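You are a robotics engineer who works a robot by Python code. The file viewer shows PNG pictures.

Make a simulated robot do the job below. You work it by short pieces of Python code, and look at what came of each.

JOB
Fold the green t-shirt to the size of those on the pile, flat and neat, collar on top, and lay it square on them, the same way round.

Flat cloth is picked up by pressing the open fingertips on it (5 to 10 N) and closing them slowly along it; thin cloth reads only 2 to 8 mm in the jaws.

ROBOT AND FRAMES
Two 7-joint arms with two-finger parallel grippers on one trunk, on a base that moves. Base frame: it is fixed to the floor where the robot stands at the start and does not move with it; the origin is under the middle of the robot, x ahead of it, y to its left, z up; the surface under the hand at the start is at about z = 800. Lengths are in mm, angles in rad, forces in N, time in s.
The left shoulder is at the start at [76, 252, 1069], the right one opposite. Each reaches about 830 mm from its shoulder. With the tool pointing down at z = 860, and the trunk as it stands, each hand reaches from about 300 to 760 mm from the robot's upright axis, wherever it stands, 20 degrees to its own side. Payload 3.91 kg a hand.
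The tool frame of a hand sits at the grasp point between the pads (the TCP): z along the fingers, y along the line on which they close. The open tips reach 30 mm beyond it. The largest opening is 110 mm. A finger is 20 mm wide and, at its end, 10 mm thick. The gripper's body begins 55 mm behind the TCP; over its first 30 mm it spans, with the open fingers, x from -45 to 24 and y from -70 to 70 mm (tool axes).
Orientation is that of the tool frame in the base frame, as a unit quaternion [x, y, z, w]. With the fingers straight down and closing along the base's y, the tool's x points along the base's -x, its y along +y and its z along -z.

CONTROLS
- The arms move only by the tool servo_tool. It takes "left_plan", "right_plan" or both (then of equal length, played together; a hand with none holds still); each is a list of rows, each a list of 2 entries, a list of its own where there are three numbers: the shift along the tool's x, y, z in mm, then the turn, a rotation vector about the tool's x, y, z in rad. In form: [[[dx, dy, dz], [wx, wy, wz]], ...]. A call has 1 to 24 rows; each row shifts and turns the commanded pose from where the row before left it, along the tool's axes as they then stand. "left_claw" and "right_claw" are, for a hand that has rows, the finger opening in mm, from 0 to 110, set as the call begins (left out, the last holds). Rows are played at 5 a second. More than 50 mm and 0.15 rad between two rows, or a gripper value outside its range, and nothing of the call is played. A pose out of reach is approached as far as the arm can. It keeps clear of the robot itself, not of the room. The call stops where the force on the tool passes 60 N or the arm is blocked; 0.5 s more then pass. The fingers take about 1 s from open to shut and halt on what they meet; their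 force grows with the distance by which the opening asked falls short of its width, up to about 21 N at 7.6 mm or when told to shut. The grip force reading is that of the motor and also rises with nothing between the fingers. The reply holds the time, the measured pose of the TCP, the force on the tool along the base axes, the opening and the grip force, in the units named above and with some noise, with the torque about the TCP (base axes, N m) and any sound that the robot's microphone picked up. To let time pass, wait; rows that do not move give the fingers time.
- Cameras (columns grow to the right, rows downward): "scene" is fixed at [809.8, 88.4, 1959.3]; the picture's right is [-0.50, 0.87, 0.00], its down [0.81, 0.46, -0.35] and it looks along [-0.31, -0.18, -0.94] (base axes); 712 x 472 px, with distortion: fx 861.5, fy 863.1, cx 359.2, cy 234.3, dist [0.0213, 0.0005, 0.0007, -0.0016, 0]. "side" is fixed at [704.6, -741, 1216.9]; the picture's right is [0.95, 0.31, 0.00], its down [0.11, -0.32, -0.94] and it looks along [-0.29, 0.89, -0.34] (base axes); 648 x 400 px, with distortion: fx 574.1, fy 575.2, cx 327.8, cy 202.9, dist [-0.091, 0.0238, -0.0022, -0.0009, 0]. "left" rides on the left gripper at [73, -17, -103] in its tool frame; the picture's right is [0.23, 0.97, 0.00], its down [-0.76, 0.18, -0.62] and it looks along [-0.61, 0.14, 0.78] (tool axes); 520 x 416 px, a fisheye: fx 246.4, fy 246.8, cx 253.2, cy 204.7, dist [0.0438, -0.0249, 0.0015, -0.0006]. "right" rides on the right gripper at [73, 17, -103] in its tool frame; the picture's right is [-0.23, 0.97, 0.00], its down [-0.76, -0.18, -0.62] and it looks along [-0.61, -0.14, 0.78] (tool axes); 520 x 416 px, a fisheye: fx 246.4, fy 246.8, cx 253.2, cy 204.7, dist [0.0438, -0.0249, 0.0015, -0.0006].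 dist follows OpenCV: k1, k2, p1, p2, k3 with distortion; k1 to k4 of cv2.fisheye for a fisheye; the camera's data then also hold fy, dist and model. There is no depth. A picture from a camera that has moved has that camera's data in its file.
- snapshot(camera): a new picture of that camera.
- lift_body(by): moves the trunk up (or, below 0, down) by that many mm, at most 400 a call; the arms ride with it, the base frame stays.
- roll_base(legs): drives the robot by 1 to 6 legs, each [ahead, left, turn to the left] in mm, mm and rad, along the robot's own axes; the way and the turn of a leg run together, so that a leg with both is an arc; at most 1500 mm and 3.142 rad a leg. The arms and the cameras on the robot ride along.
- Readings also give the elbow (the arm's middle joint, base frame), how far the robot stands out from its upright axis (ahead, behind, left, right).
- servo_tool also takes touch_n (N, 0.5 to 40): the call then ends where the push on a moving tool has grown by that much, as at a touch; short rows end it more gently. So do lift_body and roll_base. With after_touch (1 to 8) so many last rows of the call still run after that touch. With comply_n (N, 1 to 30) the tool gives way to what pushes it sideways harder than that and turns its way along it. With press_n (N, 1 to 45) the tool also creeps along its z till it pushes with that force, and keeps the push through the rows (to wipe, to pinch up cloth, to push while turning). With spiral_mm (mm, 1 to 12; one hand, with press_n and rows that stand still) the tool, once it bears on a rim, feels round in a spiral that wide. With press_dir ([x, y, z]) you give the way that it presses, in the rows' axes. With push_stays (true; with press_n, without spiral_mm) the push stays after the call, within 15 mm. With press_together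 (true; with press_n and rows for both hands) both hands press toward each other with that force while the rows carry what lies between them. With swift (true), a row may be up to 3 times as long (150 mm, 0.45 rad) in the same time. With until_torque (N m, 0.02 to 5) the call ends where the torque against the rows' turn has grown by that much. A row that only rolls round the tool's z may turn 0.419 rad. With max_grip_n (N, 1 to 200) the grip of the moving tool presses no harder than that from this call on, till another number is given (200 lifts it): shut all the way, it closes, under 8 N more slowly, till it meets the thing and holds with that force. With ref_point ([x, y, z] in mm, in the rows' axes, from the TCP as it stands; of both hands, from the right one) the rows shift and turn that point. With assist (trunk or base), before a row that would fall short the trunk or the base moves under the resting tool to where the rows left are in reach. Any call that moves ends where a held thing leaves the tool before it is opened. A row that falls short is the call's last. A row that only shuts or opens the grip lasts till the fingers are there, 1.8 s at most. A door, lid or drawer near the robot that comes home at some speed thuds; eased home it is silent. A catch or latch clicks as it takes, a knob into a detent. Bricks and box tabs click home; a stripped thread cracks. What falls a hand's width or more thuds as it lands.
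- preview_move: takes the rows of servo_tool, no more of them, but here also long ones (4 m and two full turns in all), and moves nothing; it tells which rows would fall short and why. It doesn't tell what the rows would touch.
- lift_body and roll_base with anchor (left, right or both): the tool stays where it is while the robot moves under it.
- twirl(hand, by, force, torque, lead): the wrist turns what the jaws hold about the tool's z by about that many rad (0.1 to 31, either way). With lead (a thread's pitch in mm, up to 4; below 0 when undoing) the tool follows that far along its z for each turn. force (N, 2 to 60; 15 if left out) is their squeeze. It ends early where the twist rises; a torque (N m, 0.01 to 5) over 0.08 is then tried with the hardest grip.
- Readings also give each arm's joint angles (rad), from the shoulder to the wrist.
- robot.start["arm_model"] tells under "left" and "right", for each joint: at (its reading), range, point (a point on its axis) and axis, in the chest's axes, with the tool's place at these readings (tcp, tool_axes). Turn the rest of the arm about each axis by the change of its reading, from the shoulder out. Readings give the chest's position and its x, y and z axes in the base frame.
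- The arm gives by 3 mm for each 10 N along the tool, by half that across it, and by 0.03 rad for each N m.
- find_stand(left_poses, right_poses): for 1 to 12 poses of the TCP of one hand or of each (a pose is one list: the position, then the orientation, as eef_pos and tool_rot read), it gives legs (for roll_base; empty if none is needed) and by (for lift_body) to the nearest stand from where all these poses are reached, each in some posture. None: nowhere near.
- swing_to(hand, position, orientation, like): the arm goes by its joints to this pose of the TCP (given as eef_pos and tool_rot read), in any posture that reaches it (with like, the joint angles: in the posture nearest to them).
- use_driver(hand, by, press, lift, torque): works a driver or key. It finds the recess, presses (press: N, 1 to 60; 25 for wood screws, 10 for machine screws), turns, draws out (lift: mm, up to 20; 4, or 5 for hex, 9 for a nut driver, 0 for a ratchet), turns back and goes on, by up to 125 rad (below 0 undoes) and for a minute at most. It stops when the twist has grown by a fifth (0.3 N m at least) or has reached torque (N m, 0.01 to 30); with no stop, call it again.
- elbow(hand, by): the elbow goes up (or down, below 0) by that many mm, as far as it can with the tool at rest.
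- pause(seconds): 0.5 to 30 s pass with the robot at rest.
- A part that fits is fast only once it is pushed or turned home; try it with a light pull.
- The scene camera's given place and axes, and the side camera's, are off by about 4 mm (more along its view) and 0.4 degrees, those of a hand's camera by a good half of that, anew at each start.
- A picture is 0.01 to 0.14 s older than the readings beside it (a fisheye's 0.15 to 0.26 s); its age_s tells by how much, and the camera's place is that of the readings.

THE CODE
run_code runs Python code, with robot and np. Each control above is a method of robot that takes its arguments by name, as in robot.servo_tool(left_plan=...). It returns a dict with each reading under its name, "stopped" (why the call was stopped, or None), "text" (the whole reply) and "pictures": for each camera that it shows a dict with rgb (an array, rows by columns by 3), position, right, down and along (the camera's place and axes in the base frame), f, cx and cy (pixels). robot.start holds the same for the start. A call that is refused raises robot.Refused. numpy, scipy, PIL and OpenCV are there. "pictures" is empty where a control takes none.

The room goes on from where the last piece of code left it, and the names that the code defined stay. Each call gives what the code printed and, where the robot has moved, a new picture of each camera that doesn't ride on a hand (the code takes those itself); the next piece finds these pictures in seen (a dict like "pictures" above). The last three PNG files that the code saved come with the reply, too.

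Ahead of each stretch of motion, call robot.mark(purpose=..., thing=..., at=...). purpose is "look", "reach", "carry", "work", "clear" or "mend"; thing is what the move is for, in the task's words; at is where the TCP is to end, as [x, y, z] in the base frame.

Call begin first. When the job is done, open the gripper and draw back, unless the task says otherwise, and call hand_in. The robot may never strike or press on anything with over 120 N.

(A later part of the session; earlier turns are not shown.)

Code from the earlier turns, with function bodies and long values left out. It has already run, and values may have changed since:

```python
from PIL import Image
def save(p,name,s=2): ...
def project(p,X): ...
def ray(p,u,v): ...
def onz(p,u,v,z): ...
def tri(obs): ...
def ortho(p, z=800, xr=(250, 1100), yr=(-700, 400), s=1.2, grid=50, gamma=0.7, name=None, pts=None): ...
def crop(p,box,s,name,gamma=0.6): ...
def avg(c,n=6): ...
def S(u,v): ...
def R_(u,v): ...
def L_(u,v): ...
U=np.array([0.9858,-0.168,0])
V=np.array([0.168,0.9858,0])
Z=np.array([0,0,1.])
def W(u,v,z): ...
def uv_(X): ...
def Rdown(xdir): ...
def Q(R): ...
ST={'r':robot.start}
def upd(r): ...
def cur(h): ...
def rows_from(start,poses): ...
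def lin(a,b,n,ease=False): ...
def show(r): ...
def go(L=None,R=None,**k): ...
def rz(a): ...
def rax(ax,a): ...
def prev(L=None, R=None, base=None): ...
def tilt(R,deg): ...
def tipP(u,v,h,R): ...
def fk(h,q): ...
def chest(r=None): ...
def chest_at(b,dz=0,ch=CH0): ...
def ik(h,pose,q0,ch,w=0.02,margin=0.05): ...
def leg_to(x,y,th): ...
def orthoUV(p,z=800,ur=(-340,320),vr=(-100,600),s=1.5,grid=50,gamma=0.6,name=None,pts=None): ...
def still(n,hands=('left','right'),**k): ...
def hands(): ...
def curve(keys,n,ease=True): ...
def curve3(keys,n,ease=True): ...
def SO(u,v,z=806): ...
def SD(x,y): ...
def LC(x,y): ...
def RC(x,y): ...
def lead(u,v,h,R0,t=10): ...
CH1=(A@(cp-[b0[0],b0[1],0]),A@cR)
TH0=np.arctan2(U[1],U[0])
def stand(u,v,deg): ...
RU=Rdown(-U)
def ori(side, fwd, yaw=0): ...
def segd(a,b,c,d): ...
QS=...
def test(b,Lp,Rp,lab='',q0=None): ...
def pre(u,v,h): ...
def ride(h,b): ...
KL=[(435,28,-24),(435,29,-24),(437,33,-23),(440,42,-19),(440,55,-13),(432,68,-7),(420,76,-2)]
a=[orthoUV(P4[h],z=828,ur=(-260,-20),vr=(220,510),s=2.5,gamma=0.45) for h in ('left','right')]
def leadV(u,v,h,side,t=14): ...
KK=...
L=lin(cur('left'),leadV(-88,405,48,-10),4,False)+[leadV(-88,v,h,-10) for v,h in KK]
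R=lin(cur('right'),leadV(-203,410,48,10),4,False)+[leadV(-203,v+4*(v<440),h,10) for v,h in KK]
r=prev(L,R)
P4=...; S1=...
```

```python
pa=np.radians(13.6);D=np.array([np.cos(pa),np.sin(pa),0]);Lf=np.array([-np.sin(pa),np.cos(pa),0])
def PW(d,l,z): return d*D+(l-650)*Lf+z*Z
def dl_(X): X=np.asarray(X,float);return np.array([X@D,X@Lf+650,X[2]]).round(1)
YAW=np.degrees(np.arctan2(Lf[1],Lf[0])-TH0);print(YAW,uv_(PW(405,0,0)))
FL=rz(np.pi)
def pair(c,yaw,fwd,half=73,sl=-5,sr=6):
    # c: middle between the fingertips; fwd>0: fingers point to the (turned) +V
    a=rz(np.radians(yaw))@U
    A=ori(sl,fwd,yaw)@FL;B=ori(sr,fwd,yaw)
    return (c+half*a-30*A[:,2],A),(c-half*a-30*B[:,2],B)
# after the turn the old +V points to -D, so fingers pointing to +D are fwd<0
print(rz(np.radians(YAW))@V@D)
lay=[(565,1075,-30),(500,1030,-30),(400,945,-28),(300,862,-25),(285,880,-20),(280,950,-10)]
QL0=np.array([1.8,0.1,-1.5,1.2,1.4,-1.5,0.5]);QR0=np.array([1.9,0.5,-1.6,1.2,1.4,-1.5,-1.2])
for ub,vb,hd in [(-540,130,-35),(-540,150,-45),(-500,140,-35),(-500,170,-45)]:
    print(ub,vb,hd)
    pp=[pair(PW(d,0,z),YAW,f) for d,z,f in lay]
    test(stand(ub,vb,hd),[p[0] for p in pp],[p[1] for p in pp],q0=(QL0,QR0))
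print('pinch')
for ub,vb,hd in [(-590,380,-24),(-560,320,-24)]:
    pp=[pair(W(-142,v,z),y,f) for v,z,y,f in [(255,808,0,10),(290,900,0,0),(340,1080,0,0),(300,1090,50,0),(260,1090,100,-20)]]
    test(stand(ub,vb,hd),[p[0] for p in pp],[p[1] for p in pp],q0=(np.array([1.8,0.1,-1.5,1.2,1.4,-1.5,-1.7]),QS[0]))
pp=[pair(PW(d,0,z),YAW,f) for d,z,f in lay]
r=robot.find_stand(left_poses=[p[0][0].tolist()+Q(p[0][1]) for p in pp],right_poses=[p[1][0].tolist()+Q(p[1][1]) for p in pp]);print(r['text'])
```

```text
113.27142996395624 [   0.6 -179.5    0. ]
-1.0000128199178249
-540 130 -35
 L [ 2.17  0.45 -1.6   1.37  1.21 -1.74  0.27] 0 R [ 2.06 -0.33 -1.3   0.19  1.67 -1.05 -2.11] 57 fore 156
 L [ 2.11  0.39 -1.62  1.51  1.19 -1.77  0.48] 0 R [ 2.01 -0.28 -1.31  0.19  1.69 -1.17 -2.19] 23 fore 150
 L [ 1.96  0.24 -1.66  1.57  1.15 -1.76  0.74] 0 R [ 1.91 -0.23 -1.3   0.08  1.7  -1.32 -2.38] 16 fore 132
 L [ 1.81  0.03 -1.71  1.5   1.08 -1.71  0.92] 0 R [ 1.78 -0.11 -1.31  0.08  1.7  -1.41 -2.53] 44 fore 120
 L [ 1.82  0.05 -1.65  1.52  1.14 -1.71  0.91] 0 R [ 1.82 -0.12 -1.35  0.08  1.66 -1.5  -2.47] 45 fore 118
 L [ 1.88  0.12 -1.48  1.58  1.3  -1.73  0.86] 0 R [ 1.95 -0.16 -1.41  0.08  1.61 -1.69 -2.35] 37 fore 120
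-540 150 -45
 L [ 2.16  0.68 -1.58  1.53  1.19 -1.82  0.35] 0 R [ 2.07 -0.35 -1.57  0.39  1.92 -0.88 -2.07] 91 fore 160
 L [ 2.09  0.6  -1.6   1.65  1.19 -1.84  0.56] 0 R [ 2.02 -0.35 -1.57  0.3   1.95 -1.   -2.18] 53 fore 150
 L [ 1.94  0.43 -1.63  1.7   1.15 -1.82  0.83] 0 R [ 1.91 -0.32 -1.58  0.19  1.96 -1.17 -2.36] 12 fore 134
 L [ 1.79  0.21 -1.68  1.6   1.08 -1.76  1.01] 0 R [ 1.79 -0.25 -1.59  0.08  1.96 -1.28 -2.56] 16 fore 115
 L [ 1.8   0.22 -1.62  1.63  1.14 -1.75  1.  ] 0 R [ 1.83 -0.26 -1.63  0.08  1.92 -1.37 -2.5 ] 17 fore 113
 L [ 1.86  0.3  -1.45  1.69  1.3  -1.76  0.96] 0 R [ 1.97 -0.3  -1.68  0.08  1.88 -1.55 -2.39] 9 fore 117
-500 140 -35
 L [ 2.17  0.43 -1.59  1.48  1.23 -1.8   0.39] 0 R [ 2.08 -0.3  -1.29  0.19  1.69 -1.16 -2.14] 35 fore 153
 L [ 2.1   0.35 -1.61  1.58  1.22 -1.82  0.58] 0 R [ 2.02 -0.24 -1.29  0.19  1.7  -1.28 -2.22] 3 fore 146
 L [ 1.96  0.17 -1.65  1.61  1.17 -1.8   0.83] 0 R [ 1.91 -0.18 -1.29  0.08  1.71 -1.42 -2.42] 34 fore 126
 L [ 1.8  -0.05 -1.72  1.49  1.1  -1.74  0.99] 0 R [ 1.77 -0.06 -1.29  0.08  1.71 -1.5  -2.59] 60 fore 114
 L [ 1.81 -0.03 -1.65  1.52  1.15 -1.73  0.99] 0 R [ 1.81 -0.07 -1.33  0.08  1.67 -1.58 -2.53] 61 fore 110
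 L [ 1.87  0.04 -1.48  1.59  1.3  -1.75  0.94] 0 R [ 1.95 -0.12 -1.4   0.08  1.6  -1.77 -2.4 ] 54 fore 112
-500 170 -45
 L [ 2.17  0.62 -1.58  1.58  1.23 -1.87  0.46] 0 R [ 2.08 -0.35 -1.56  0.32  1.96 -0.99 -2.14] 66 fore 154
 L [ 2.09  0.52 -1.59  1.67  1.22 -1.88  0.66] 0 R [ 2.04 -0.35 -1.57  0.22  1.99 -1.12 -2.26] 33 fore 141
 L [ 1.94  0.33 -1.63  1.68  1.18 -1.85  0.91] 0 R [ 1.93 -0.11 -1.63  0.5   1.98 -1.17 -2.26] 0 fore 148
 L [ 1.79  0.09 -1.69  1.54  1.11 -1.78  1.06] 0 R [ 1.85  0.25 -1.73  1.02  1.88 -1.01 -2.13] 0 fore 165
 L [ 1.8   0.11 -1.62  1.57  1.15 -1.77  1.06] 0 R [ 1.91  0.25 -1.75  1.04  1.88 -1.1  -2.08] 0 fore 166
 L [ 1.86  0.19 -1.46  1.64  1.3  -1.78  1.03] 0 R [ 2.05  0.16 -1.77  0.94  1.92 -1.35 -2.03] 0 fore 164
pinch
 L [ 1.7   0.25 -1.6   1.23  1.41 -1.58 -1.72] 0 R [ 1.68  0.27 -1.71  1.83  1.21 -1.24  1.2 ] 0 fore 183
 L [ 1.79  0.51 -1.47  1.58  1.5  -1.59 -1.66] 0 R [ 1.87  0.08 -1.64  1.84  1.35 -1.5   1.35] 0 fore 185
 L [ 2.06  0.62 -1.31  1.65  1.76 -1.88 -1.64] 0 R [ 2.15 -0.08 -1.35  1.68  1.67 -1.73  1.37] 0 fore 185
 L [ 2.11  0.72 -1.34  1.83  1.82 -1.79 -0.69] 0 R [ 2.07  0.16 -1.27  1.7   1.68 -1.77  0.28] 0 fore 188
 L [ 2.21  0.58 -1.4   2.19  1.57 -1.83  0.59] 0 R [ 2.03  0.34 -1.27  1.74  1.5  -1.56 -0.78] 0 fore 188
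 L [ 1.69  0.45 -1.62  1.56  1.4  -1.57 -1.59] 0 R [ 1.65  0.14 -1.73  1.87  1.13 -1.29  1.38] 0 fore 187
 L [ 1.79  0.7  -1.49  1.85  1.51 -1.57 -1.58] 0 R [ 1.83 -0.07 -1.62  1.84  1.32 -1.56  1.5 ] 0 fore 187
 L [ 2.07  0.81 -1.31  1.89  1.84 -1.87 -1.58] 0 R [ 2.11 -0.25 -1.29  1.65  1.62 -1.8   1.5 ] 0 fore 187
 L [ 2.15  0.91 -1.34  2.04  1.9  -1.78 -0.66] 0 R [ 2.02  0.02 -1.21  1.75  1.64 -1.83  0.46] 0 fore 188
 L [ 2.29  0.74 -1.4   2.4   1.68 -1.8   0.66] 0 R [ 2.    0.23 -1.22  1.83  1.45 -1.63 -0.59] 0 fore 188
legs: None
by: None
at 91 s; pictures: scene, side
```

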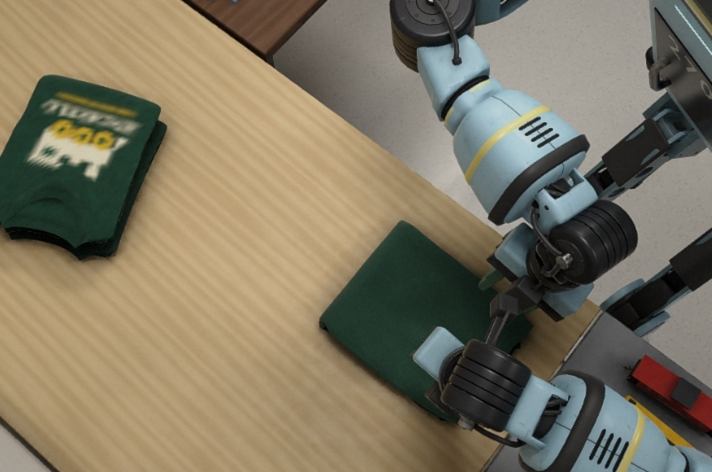

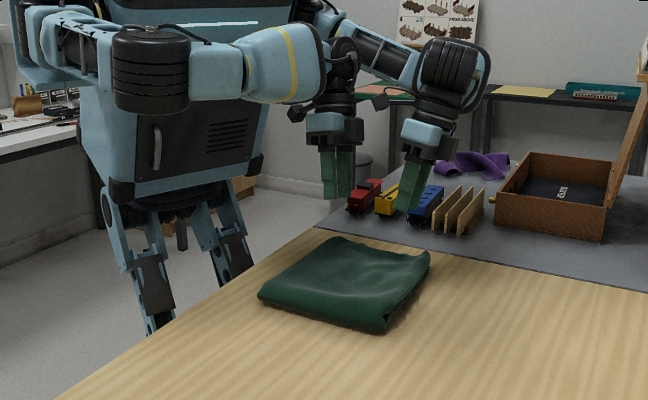

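```python
lay=[(560,1070,-42),(500,1028,-38),(400,945,-32),(300,862,-25),(285,880,-20),(280,950,-10)]
pp=[pair(PW(d,0,z),YAW,f,sl=-5,sr=3) for d,z,f in lay]
QL0=np.array([2.0,0.3,-1.6,1.4,1.2,-1.7,0.6]);QR0=np.array([2.0,0.2,-1.6,1.0,1.7,-1.2,-2.0])
for ub,vb,hd in [(-540,110,-22),(-520,110,-22),(-500,110,-22),(-500,130,-25),(-500,100,-15),(-520,90,-25)]:
    ch=chest_at(stand(ub,vb,hd),0,CH1);out=[]
    for l,r_ in pp:
        ql,e1,_,el=ik('left',l,QL0,ch);qr,e2,_,er=ik('right',r_,QR0,ch)
        out.append((round(e1),ql[[1,3,5]].round(2).tolist(),round(e2),qr[[1,3]].round(2).tolist()))
    print(ub,vb,hd);[print('   ',o) for o in out]
for ub,vb,hd in [(-520,110,-22),(-500,110,-22)]:
    prev([p[0] for p in pp][:1],None,base=stand(ub,vb,hd))
r=robot.find_stand(left_poses=[p[0][0].tolist()+Q(p[0][1]) for p in pp],right_poses=[p[1][0].tolist()+Q(p[1][1]) for p in pp]);print(r['text'])
for z in (770,785):
    print([uv_(onz(S1,u,v,z)) for u,v in [(267,55),(325,0)]])
print([uv_(onz(S1,459,37,0))])
```

```text
-540 110 -22
    (0, [0.12, 1.23, -1.67], 0, [0.03, 0.49])
    (0, [0.07, 1.32, -1.71], 0, [0.31, 0.98])
    (0, [-0.04, 1.39, -1.71], 0, [0.59, 1.39])
    (0, [-0.2, 1.34, -1.65], 0, [0.8, 1.61])
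    (0, [-0.18, 1.36, -1.65], 0, [0.8, 1.63])
    (0, [-0.11, 1.41, -1.67], 0, [0.72, 1.56])
-520 110 -22
    (0, [0.13, 1.31, -1.71], 0, [0.17, 0.77])
    (0, [0.08, 1.39, -1.74], 0, [0.39, 1.12])
    (0, [-0.06, 1.44, -1.74], 0, [0.65, 1.49])
    (0, [-0.22, 1.37, -1.68], 0, [0.86, 1.69])
    (0, [-0.2, 1.4, -1.67], 0, [0.86, 1.71])
    (0, [-0.13, 1.45, -1.68], 0, [0.78, 1.65])
-500 110 -22
    (0, [0.13, 1.38, -1.75], 0, [0.27, 0.95])
    (0, [0.07, 1.45, -1.78], 0, [0.45, 1.25])
    (0, [-0.07, 1.48, -1.77], 0, [0.71, 1.58])
    (0, [-0.24, 1.4, -1.7], 0, [0.91, 1.77])
    (0, [-0.22, 1.43, -1.69], 0, [0.91, 1.79])
    (0, [-0.15, 1.48, -1.69], 0, [0.84, 1.73])
-500 130 -25
    (0, [0.15, 1.36, -1.76], 0, [0.17, 0.79])
    (0, [0.08, 1.42, -1.79], 0, [0.38, 1.13])
    (0, [-0.06, 1.45, -1.78], 0, [0.64, 1.48])
    (0, [-0.23, 1.35, -1.7], 0, [0.85, 1.68])
    (0, [-0.22, 1.38, -1.69], 0, [0.85, 1.69])
    (0, [-0.14, 1.44, -1.69], 0, [0.77, 1.63])
-500 100 -15
    (0, [-0.02, 1.25, -1.69], 0, [0.49, 1.19])
    (0, [-0.07, 1.34, -1.72], 0, [0.66, 1.44])
    (0, [-0.19, 1.39, -1.73], 0, [0.9, 1.74])
    (0, [-0.35, 1.33, -1.67], 0, [1.1, 1.91])
    (0, [-0.33, 1.35, -1.66], 0, [1.1, 1.93])
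    (0, [-0.26, 1.4, -1.68], 0, [1.03, 1.88])
-520 90 -25
    (0, [0.27, 1.46, -1.75], 0, [0.03, 0.65])
    (0, [0.21, 1.54, -1.78], 0, [0.27, 1.06])
    (0, [0.07, 1.59, -1.78], 0, [0.54, 1.45])
    (0, [-0.09, 1.52, -1.71], 0, [0.75, 1.67])
    (0, [-0.08, 1.55, -1.7], 0, [0.75, 1.69])
    (0, [-0.01, 1.6, -1.7], 0, [0.67, 1.62])
every row is in reach
every row is in reach
legs: None
by: None
[array([-335.2, -113.2,  770. ]), array([-474.1, -109. ,  770. ])]
[array([-329.1, -105.7,  785. ]), array([-466.1, -101.6,  785. ])]
[array([-1018.8,  -140.4,    -0. ])]
at 91 s; pictures: scene, side
```

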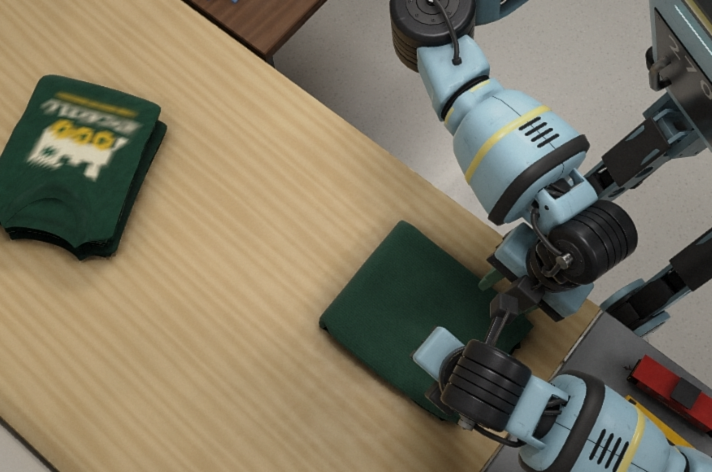

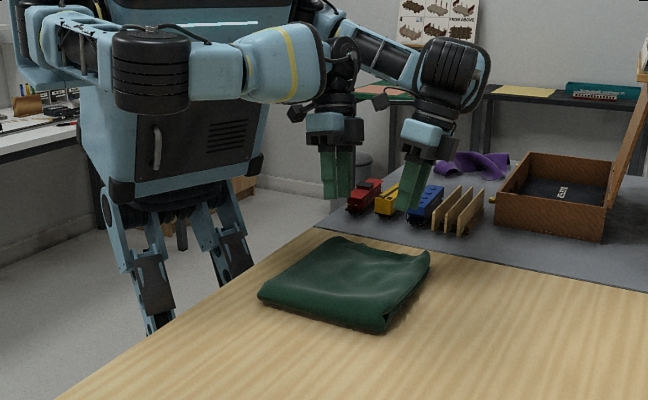

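```python
def fs(Lp=None,Rp=None,lab=''):
    a={}
    if Lp:a['left_poses']=[p[0].tolist()+Q(p[1]) for p in Lp]
    if Rp:a['right_poses']=[p[0].tolist()+Q(p[1]) for p in Rp]
    r=robot.find_stand(**a);b=np.array(ST['r']['robot x, y, heading'],float)
    if r['legs'] is None: print(lab,None);return
    for a_,l_,t_ in r['legs']:
        d=rz(b[2]+t_/2)@np.array([a_,l_,0])*np.sinc(t_/2/np.pi);b=b+[d[0],d[1],t_]
    print(lab,r['legs'],r['by'],'->',uv_([b[0],b[1],0])[:2],round(np.degrees(b[2]-TH0)))
Lp=[p[0] for p in pp];Rp=[p[1] for p in pp]
fs(Lp,None,'L all');fs(None,Rp,'R all');fs(Lp[3:4],None,'L end');fs(None,Rp[:1],'R start');fs(Lp[:1],Rp[:1],'start');fs(Lp[3:4],Rp[3:4],'end');fs(Lp[1:4],Rp[1:4],'1-3');fs(Lp[2:4],Rp[2:4],'2-3')
for v in (-300,-450,-600,-700):
    for u in (-100,100):
        fs(None,[tipP(u,v,60,RU)],f'R {u} {v}')
for v in (-200,-300,-400):
    fs([tipP(-150,v,60,RU)],None,f'L {v}')
```

```text
L all [[150.0, -300.0, 0.0], [0.0, 0.0, -0.524]] 0.0 -> [-593.5  196.8] -54
R all [[375.0, -225.0, 0.0]] 0.0 -> [-357.3  175.4] -24
L end [[150.0, -300.0, 0.0], [0.0, 0.0, -0.524]] 0.0 -> [-593.5  196.8] -54
R start [[375.0, -225.0, 0.0]] 0.0 -> [-357.3  175.4] -24
start [[300.0, -225.0, 0.0]] 0.0 -> [-426.   205.4] -24
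end [[225.0, -300.0, 0.0], [0.0, 0.0, -0.262]] -200.0 -> [-524.8  166.7] -39
1-3 None
2-3 [[225.0, -300.0, 0.0], [0.0, 0.0, -0.262]] -200.0 -> [-524.8  166.7] -39
R -100 -300 [[225.0, -225.0, 0.0]] -100.0 -> [-494.7  235.5] -24
R 100 -300 [[375.0, -225.0, 0.0], [0.0, 0.0, 0.262]] 0.0 -> [-357.3  175.4] -9
R -100 -450 [[375.0, -225.0, 0.0]] 0.0 -> [-357.3  175.4] -24
R 100 -450 [[375.0, -225.0, 0.0], [0.0, 0.0, 0.524]] 0.0 -> [-357.3  175.4] 6
R -100 -600 [[375.0, -225.0, 0.0], [0.0, 0.0, 0.524]] 0.0 -> [-357.3  175.4] 6
R 100 -600 None
R -100 -700 None
R 100 -700 None
L -200 [[225.0, -300.0, 0.0], [0.0, 0.0, -0.524]] 0.0 -> [-524.8  166.7] -54
L -300 [[150.0, -525.0, 0.0], [0.0, 0.0, -0.524]] 0.0 -> [-683.6   -9.4] -54
L -400 [[150.0, -450.0, 0.0], [0.0, 0.0, -1.047]] 0.0 -> [-653.6   59.4] -84
at 91 s; pictures: scene, side
```

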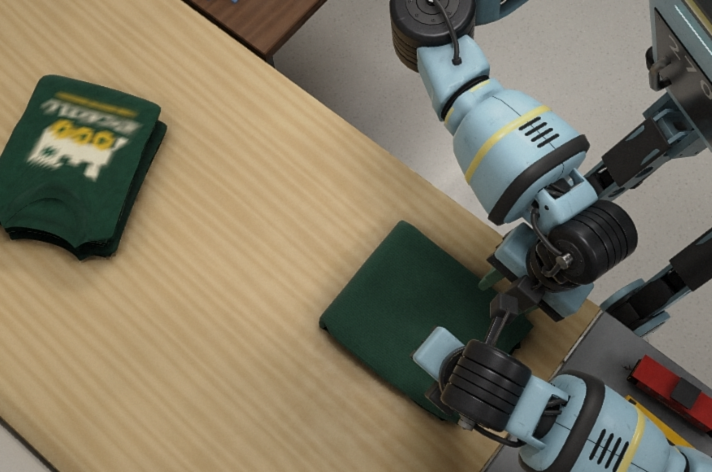

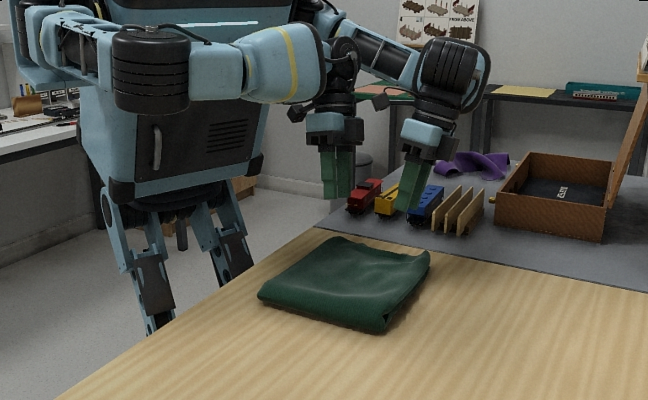

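```python
robot.mark(purpose='reach',thing='green t-shirt',at=W(-69,250,840).round().tolist())
r=upd(robot.roll_base(legs=[leg_to(*stand(-590,375,-24))]));show(r)
n=14
gl,gr=pair(W(-142,250,868),0,8)
a=cur('left');mid=(gl[0],gl[1]@FL)
L=lin(a,mid,n,True);ts=np.arange(1,n+1)/n;ts=0.3*ts+0.7*(3*ts**2-2*ts**3)
L=[(p+Z*25*np.sin(np.pi*t)+U*15*np.sin(np.pi*t),R_@rz(np.pi*t)) for (p,R_),t in zip(L,ts)]
print('mid tool x',L[6][1][:,0]@U,L[6][1][:,0]@V)
R=lin(cur('right'),gr,7,True)+[gr]*7
r=prev(L,R)
if 'short' not in r['text'] and L[6][1][:,0]@V>0.8:
    go(L,R,left_claw=36,right_claw=36,swift=True);P4=hands()
    a=[orthoUV(P4[h],z=815,ur=(-280,0),vr=(180,400),s=3,pts=[(-69,250),(-215,250)]) for h in ('left','right')]
    Image.fromarray(np.hstack(a)).save('o.png')
```

```text
t 92.9 stopped None
  left [560.6 -78.6 940.7] uv [-62.4 274.3 940.7] F [-0.3, -0.1, 0.0] gap 39.6 g 0.1 q [ 1.52  0.53 -1.07  1.59  1.4  -1.62  1.34] el [553.0, 258.0, 1056.1]
  right [436.1 -57.3 941.1] uv [-188.7  274.4  941.1] F [-0.2, 0.3, 0.3] gap 39.6 g 0.0 q [ 1.85 -0.04 -1.61  1.7   1.21 -1.74  1.29] el [258.9, -275.1, 1131.9]
  base [57.9, 112.9, -0.584] chest [86.9, 93.4, 1181.7]
mid tool x 0.00715979232656392 0.9984846166364529
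every row is in reach
t 96.0 stopped None
  left [ 551.8 -107.   897.2] uv [-66.3 244.8 897.2] F [-0.3, 0.1, 0.1] gap 35.7 g 0.0 q [ 1.7   0.29 -1.41  1.32  1.36 -1.73 -1.71] el [542.2, 171.9, 1089.1]
  right [402.4 -81.4 897.9] uv [-217.9  245.   897.9] F [0.4, 0.7, -0.2] gap 35.7 g 0.0 q [ 1.66  0.26 -1.52  1.88  1.22 -1.47  1.2 ] el [191.0, -349.0, 1074.0]
  base [57.9, 112.4, -0.584] chest [86.8, 92.1, 1181.8]
at 96 s; pictures: scene, side, l.png, r.png, o.png
```

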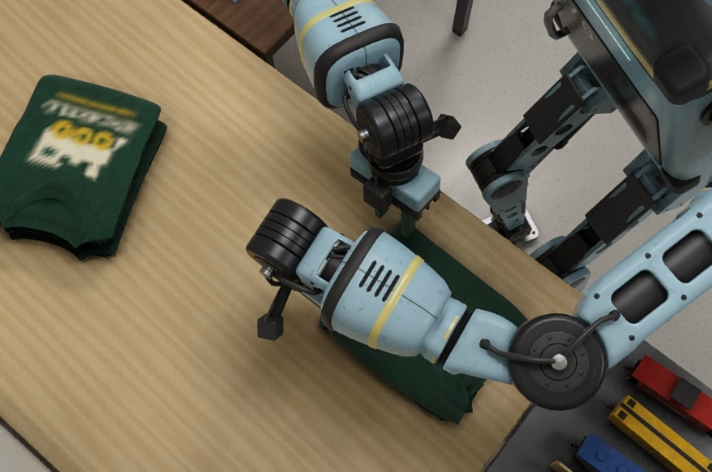

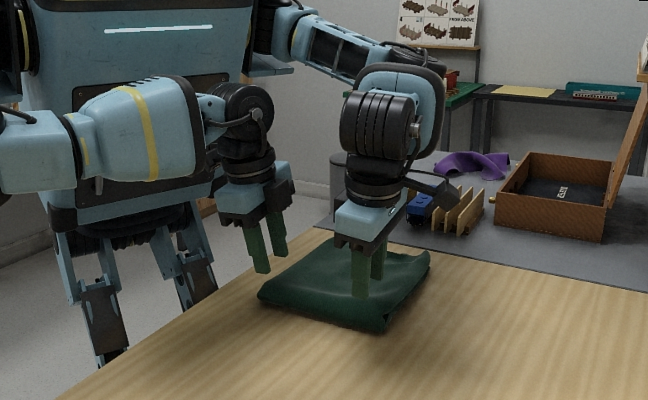

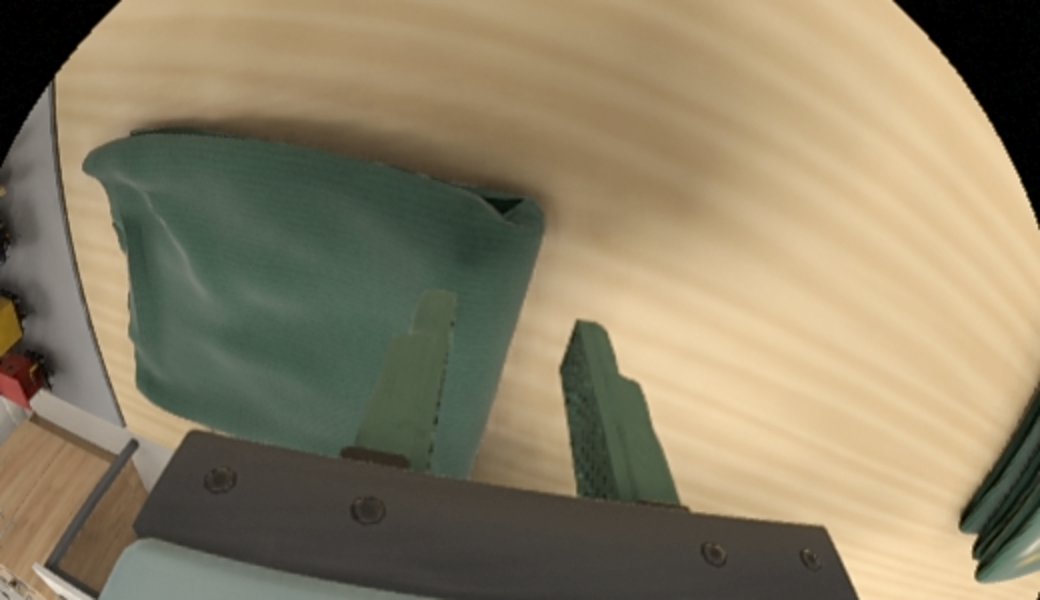

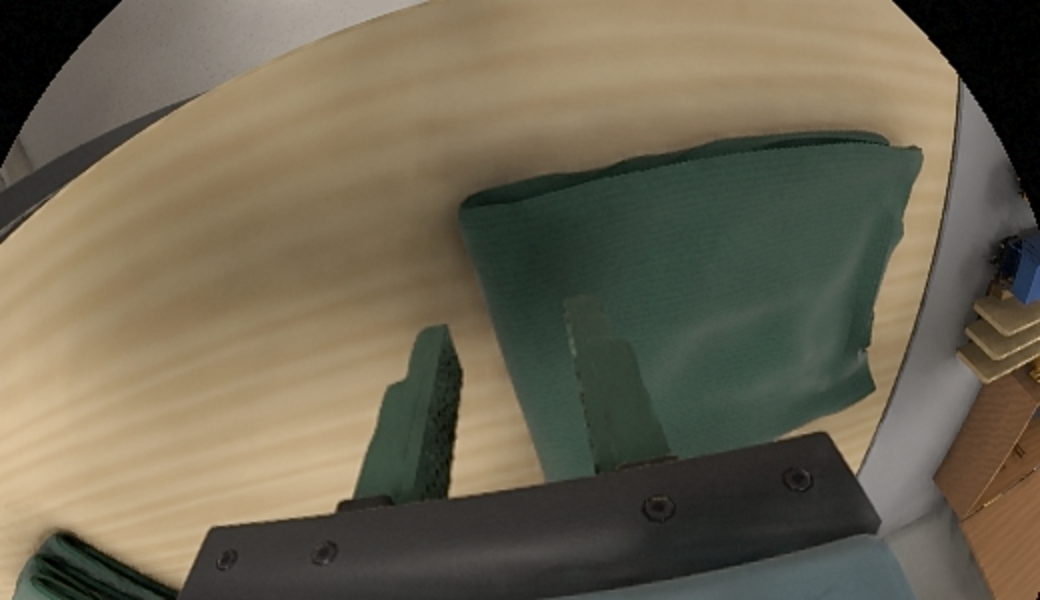

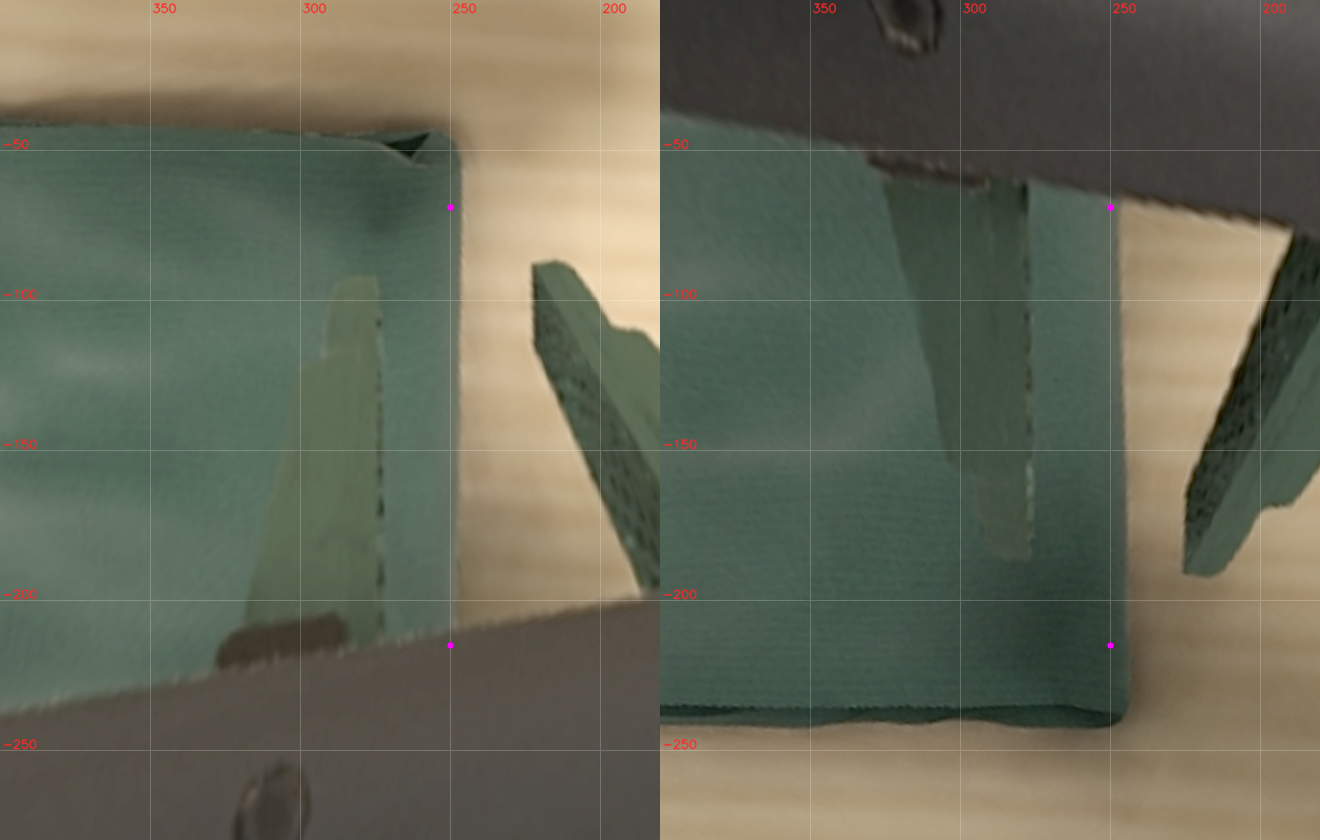

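```python
gl=(lambda p:(p[0]+V*1.5,p[1]))(pair(W(-142.5,253.5,818),0,8,half=72.5)[0]);gr=pair(W(-142.5,253.5,818),0,8,half=72.5)[1]
robot.mark(purpose='reach',thing='green t-shirt',at=gl[0].round().tolist())
go(lin(cur('left'),gl,5,True),lin(cur('right'),gr,5,True))
r=still(5,press_n=8)
P4=hands()
```

```text
t 97.5 stopped None
  left [ 551.2 -101.5  847.5] uv [-67.8 250.2 847.5] F [-0.4, 0.1, 0.4] gap 35.7 g 0.0 q [ 1.63  0.29 -1.46  1.29  1.32 -1.64 -1.73] el [537.1, 175.1, 1069.0]
  right [402.4 -77.1 847.3] uv [-218.6  249.2  847.3] F [0.2, 0.6, -0.4] gap 35.7 g 0.0 q [ 1.57  0.25 -1.57  1.82  1.14 -1.4   1.17] el [185.0, -341.1, 1047.0]
  base [57.9, 112.4, -0.584] chest [86.7, 92.2, 1182.0]
t 99.0 stopped None
  left [550.2 -99.5 836.9] uv [-69.1 252.  836.9] F [0.1, -0.1, 3.4] gap 35.7 g 0.7 q [ 1.61  0.29 -1.47  1.28  1.31 -1.63 -1.73] el [535.0, 176.1, 1063.2]
  right [404.  -75.7 835.3] uv [-217.2  250.9  835.3] F [-0.5, -0.5, 6.7] gap 35.4 g 0.1 q [ 1.55  0.24 -1.58  1.8   1.12 -1.37  1.15] el [184.9, -338.0, 1040.0]
  base [57.9, 112.4, -0.584] chest [86.2, 92.1, 1182.0]
at 100 s; pictures: scene, side, l.png, r.png
```

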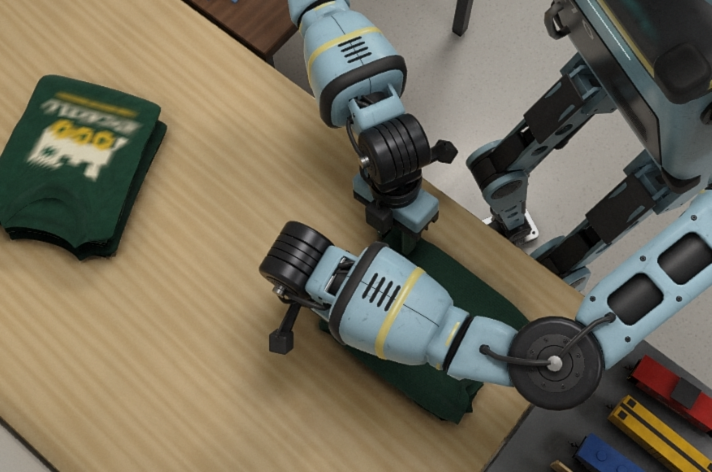

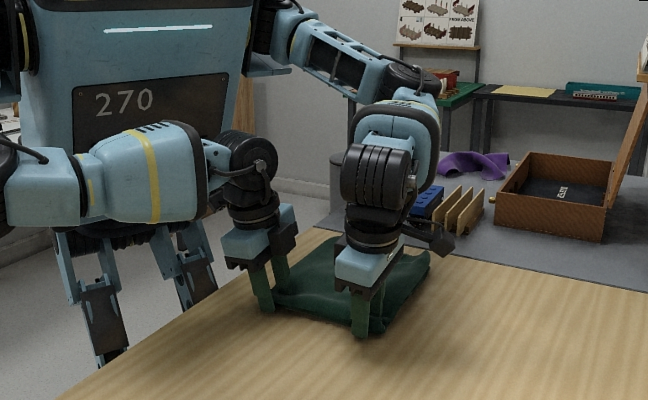

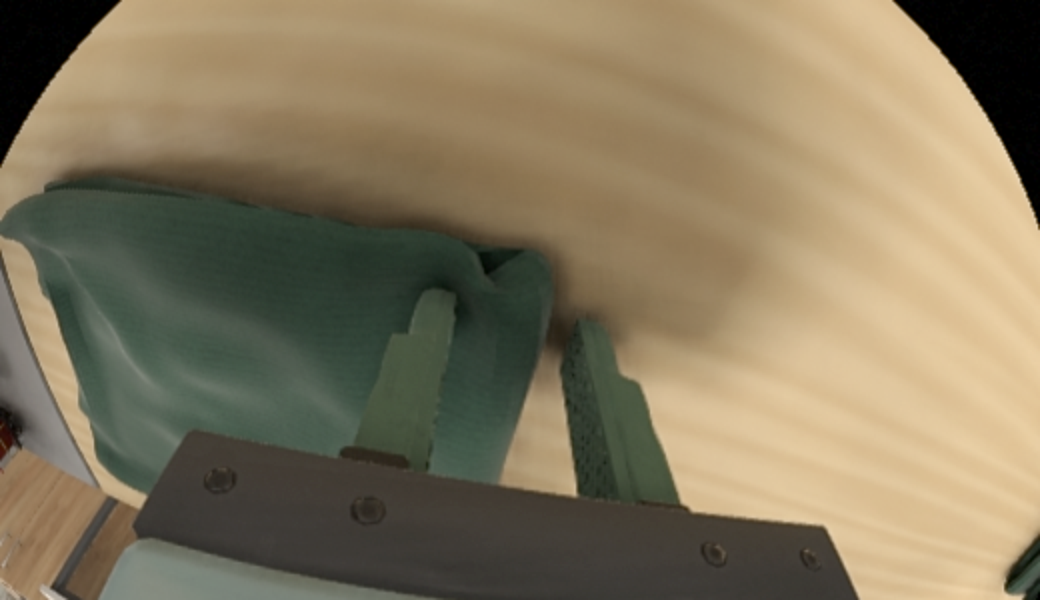

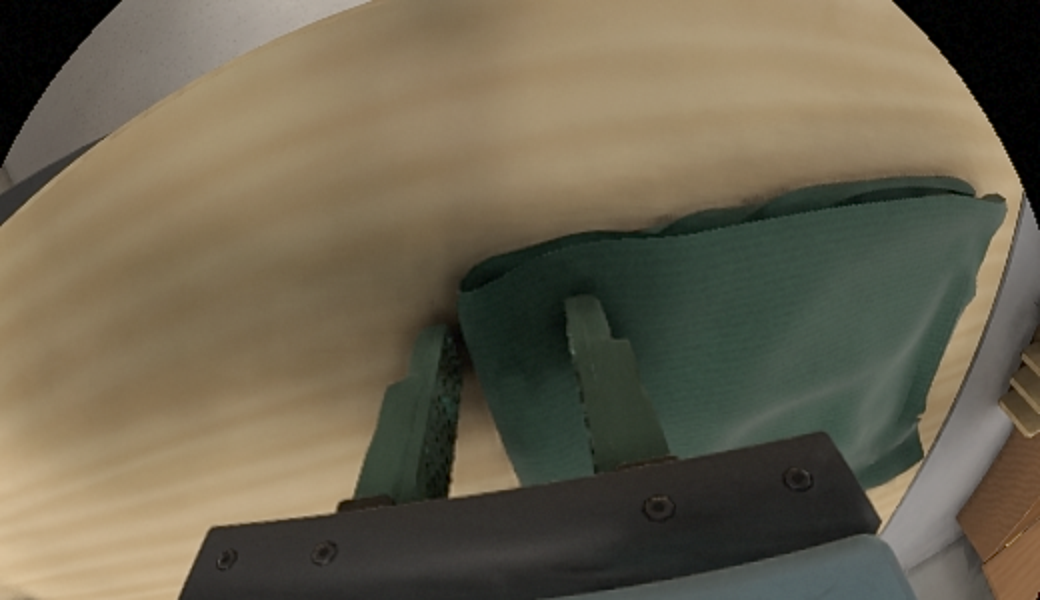

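```python
robot.mark(purpose='work',thing='green t-shirt',at=ST['r']['left_eef_pos'])
r=still(3,press_n=8)
r=still(6,press_n=8,left_claw=0,right_claw=0,max_grip_n=20)
P4=hands();S2=avg('side',6);crop(S2,(230,230,450,355),6,'a.png',0.45)
```

```text
t 100.8 stopped None
  left [550.2 -99.2 835.1] uv [-69.2 252.3 835.1] F [1.0, -0.5, 7.9] gap 35.7 g 0.2 q [ 1.61  0.29 -1.47  1.28  1.31 -1.62 -1.73] el [535.0, 176.1, 1063.2]
  right [404.  -75.7 835.2] uv [-217.2  250.9  835.2] F [-1.0, -0.8, 8.5] gap 35.4 g 0.1 q [ 1.55  0.24 -1.58  1.8   1.12 -1.37  1.15] el [185.1, -337.0, 1040.0]
  base [57.9, 112.4, -0.584] chest [85.9, 92.3, 1182.0]
t 102.8 stopped None
  left [550.6 -99.7 837. ] uv [-68.7 251.8 837. ] F [0.0, -1.0, 7.9] gap 6.0 g 21.1 q [ 1.61  0.29 -1.46  1.28  1.31 -1.62 -1.73] el [536.2, 177.1, 1062.9]
  right [404.2 -75.2 837.2] uv [-217.1  251.4  837.2] F [0.9, -0.1, 8.7] gap 8.1 g 20.7 q [ 1.56  0.24 -1.58  1.8   1.12 -1.38  1.14] el [185.1, -337.1, 1041.0]
  base [57.9, 112.4, -0.584] chest [86.0, 92.3, 1181.9]
at 104 s; pictures: scene, side, l.png, r.png, a.png
```

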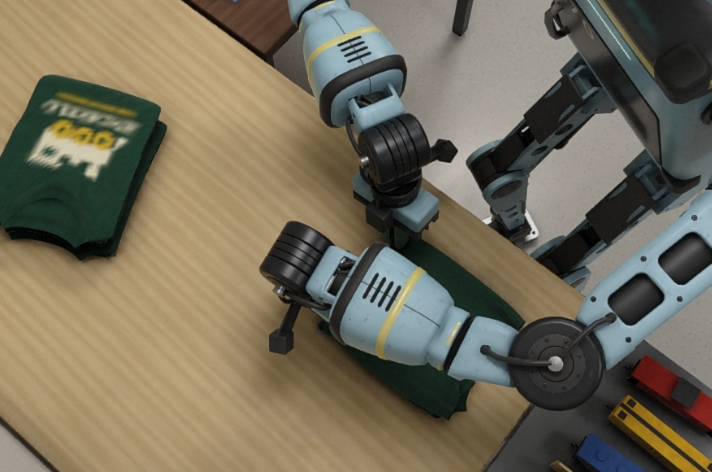

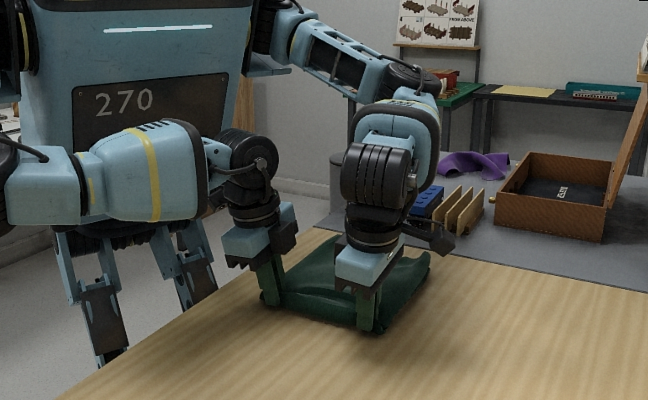

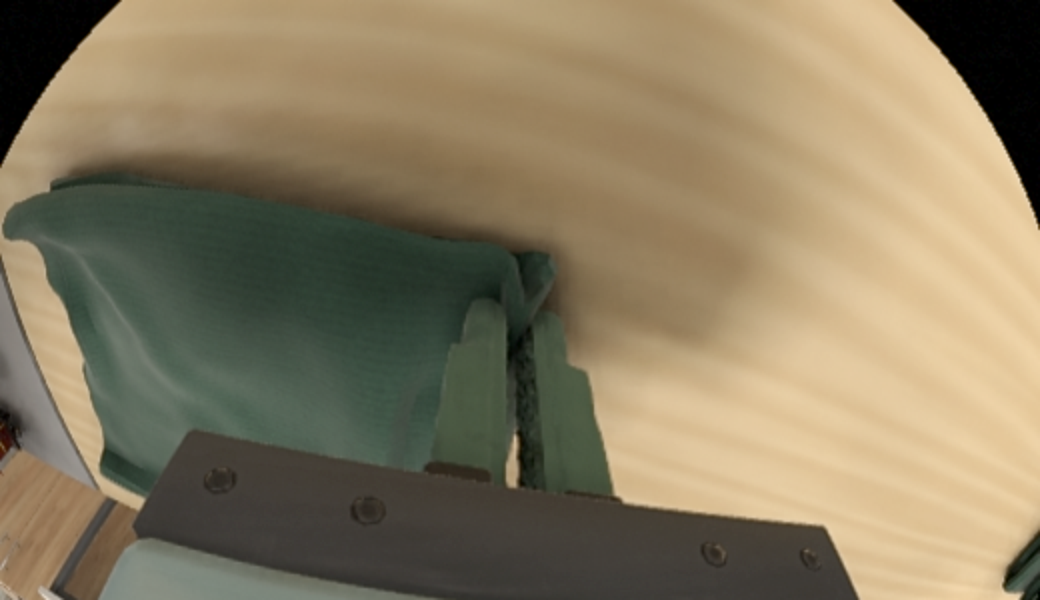

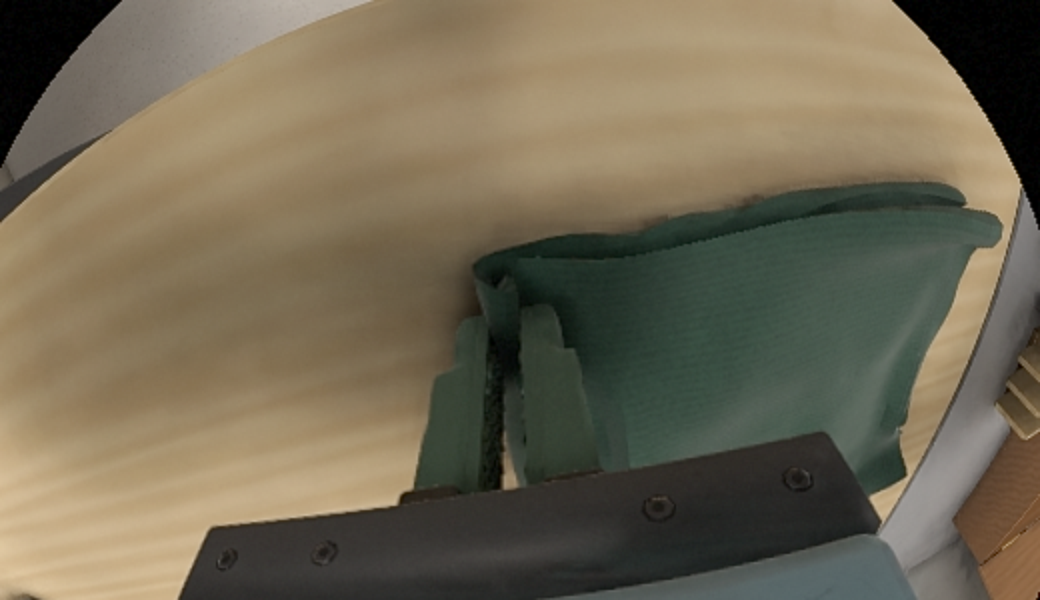

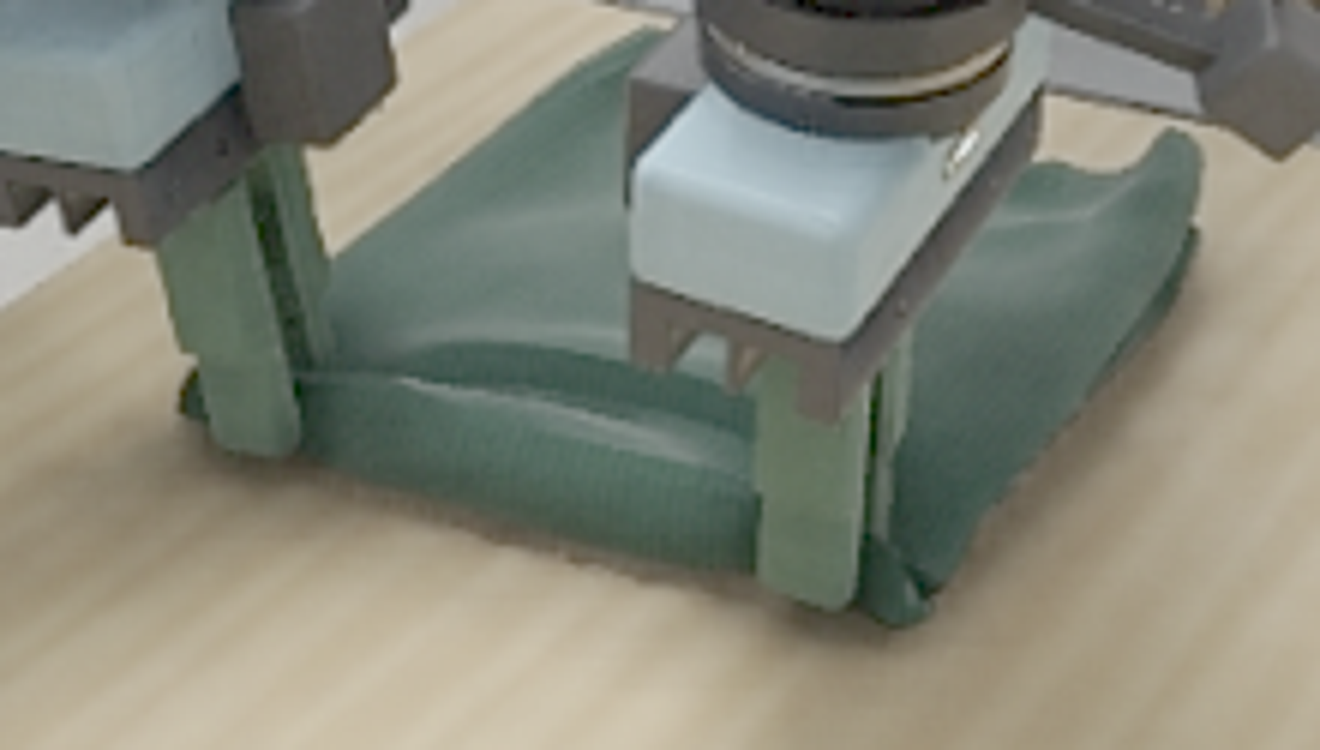

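```python
K=curve([(256,808,8),(268,870,5),(300,960,2),(335,1040,0),(345,1085,0)],14)
pp=[pair(W(-142.5,v,z),0,f,half=73) for v,z,f in K]
L=[p[0] for p in pp];R=[p[1] for p in pp]
r=prev(L,R)
if 'short' not in r['text']:
    robot.mark(purpose='carry',thing='green t-shirt',at=pair(PW(300,0,862),YAW,-25)[0][0].round().tolist())
    go(L,R,max_grip_n=200);P4=hands();S2=avg('side',2);crop(S2,(200,60,500,340),4,'a.png',0.5)
```

```text
every row is in reach
t 107.7 stopped None
  left [ 568.6   -7.9 1110.8] uv [ -66.4  345.4 1110.8] F [-0.7, 0.0, -0.4] gap 5.1 g 21.0 q [ 2.15  0.66 -1.44  1.67  1.83 -1.81 -1.66] el [572.0, 288.2, 1227.1]
  right [ 419.6   17.4 1110.9] uv [-217.5  345.3 1110.9] F [0.4, 0.3, -0.7] gap 6.9 g 20.7 q [ 2.17 -0.11 -1.37  1.65  1.69 -1.71  1.36] el [264.2, -251.1, 1244.9]
  base [57.9, 112.4, -0.584] chest [87.2, 91.9, 1181.3]
at 109 s; pictures: scene, side, l.png, r.png, a.png
```

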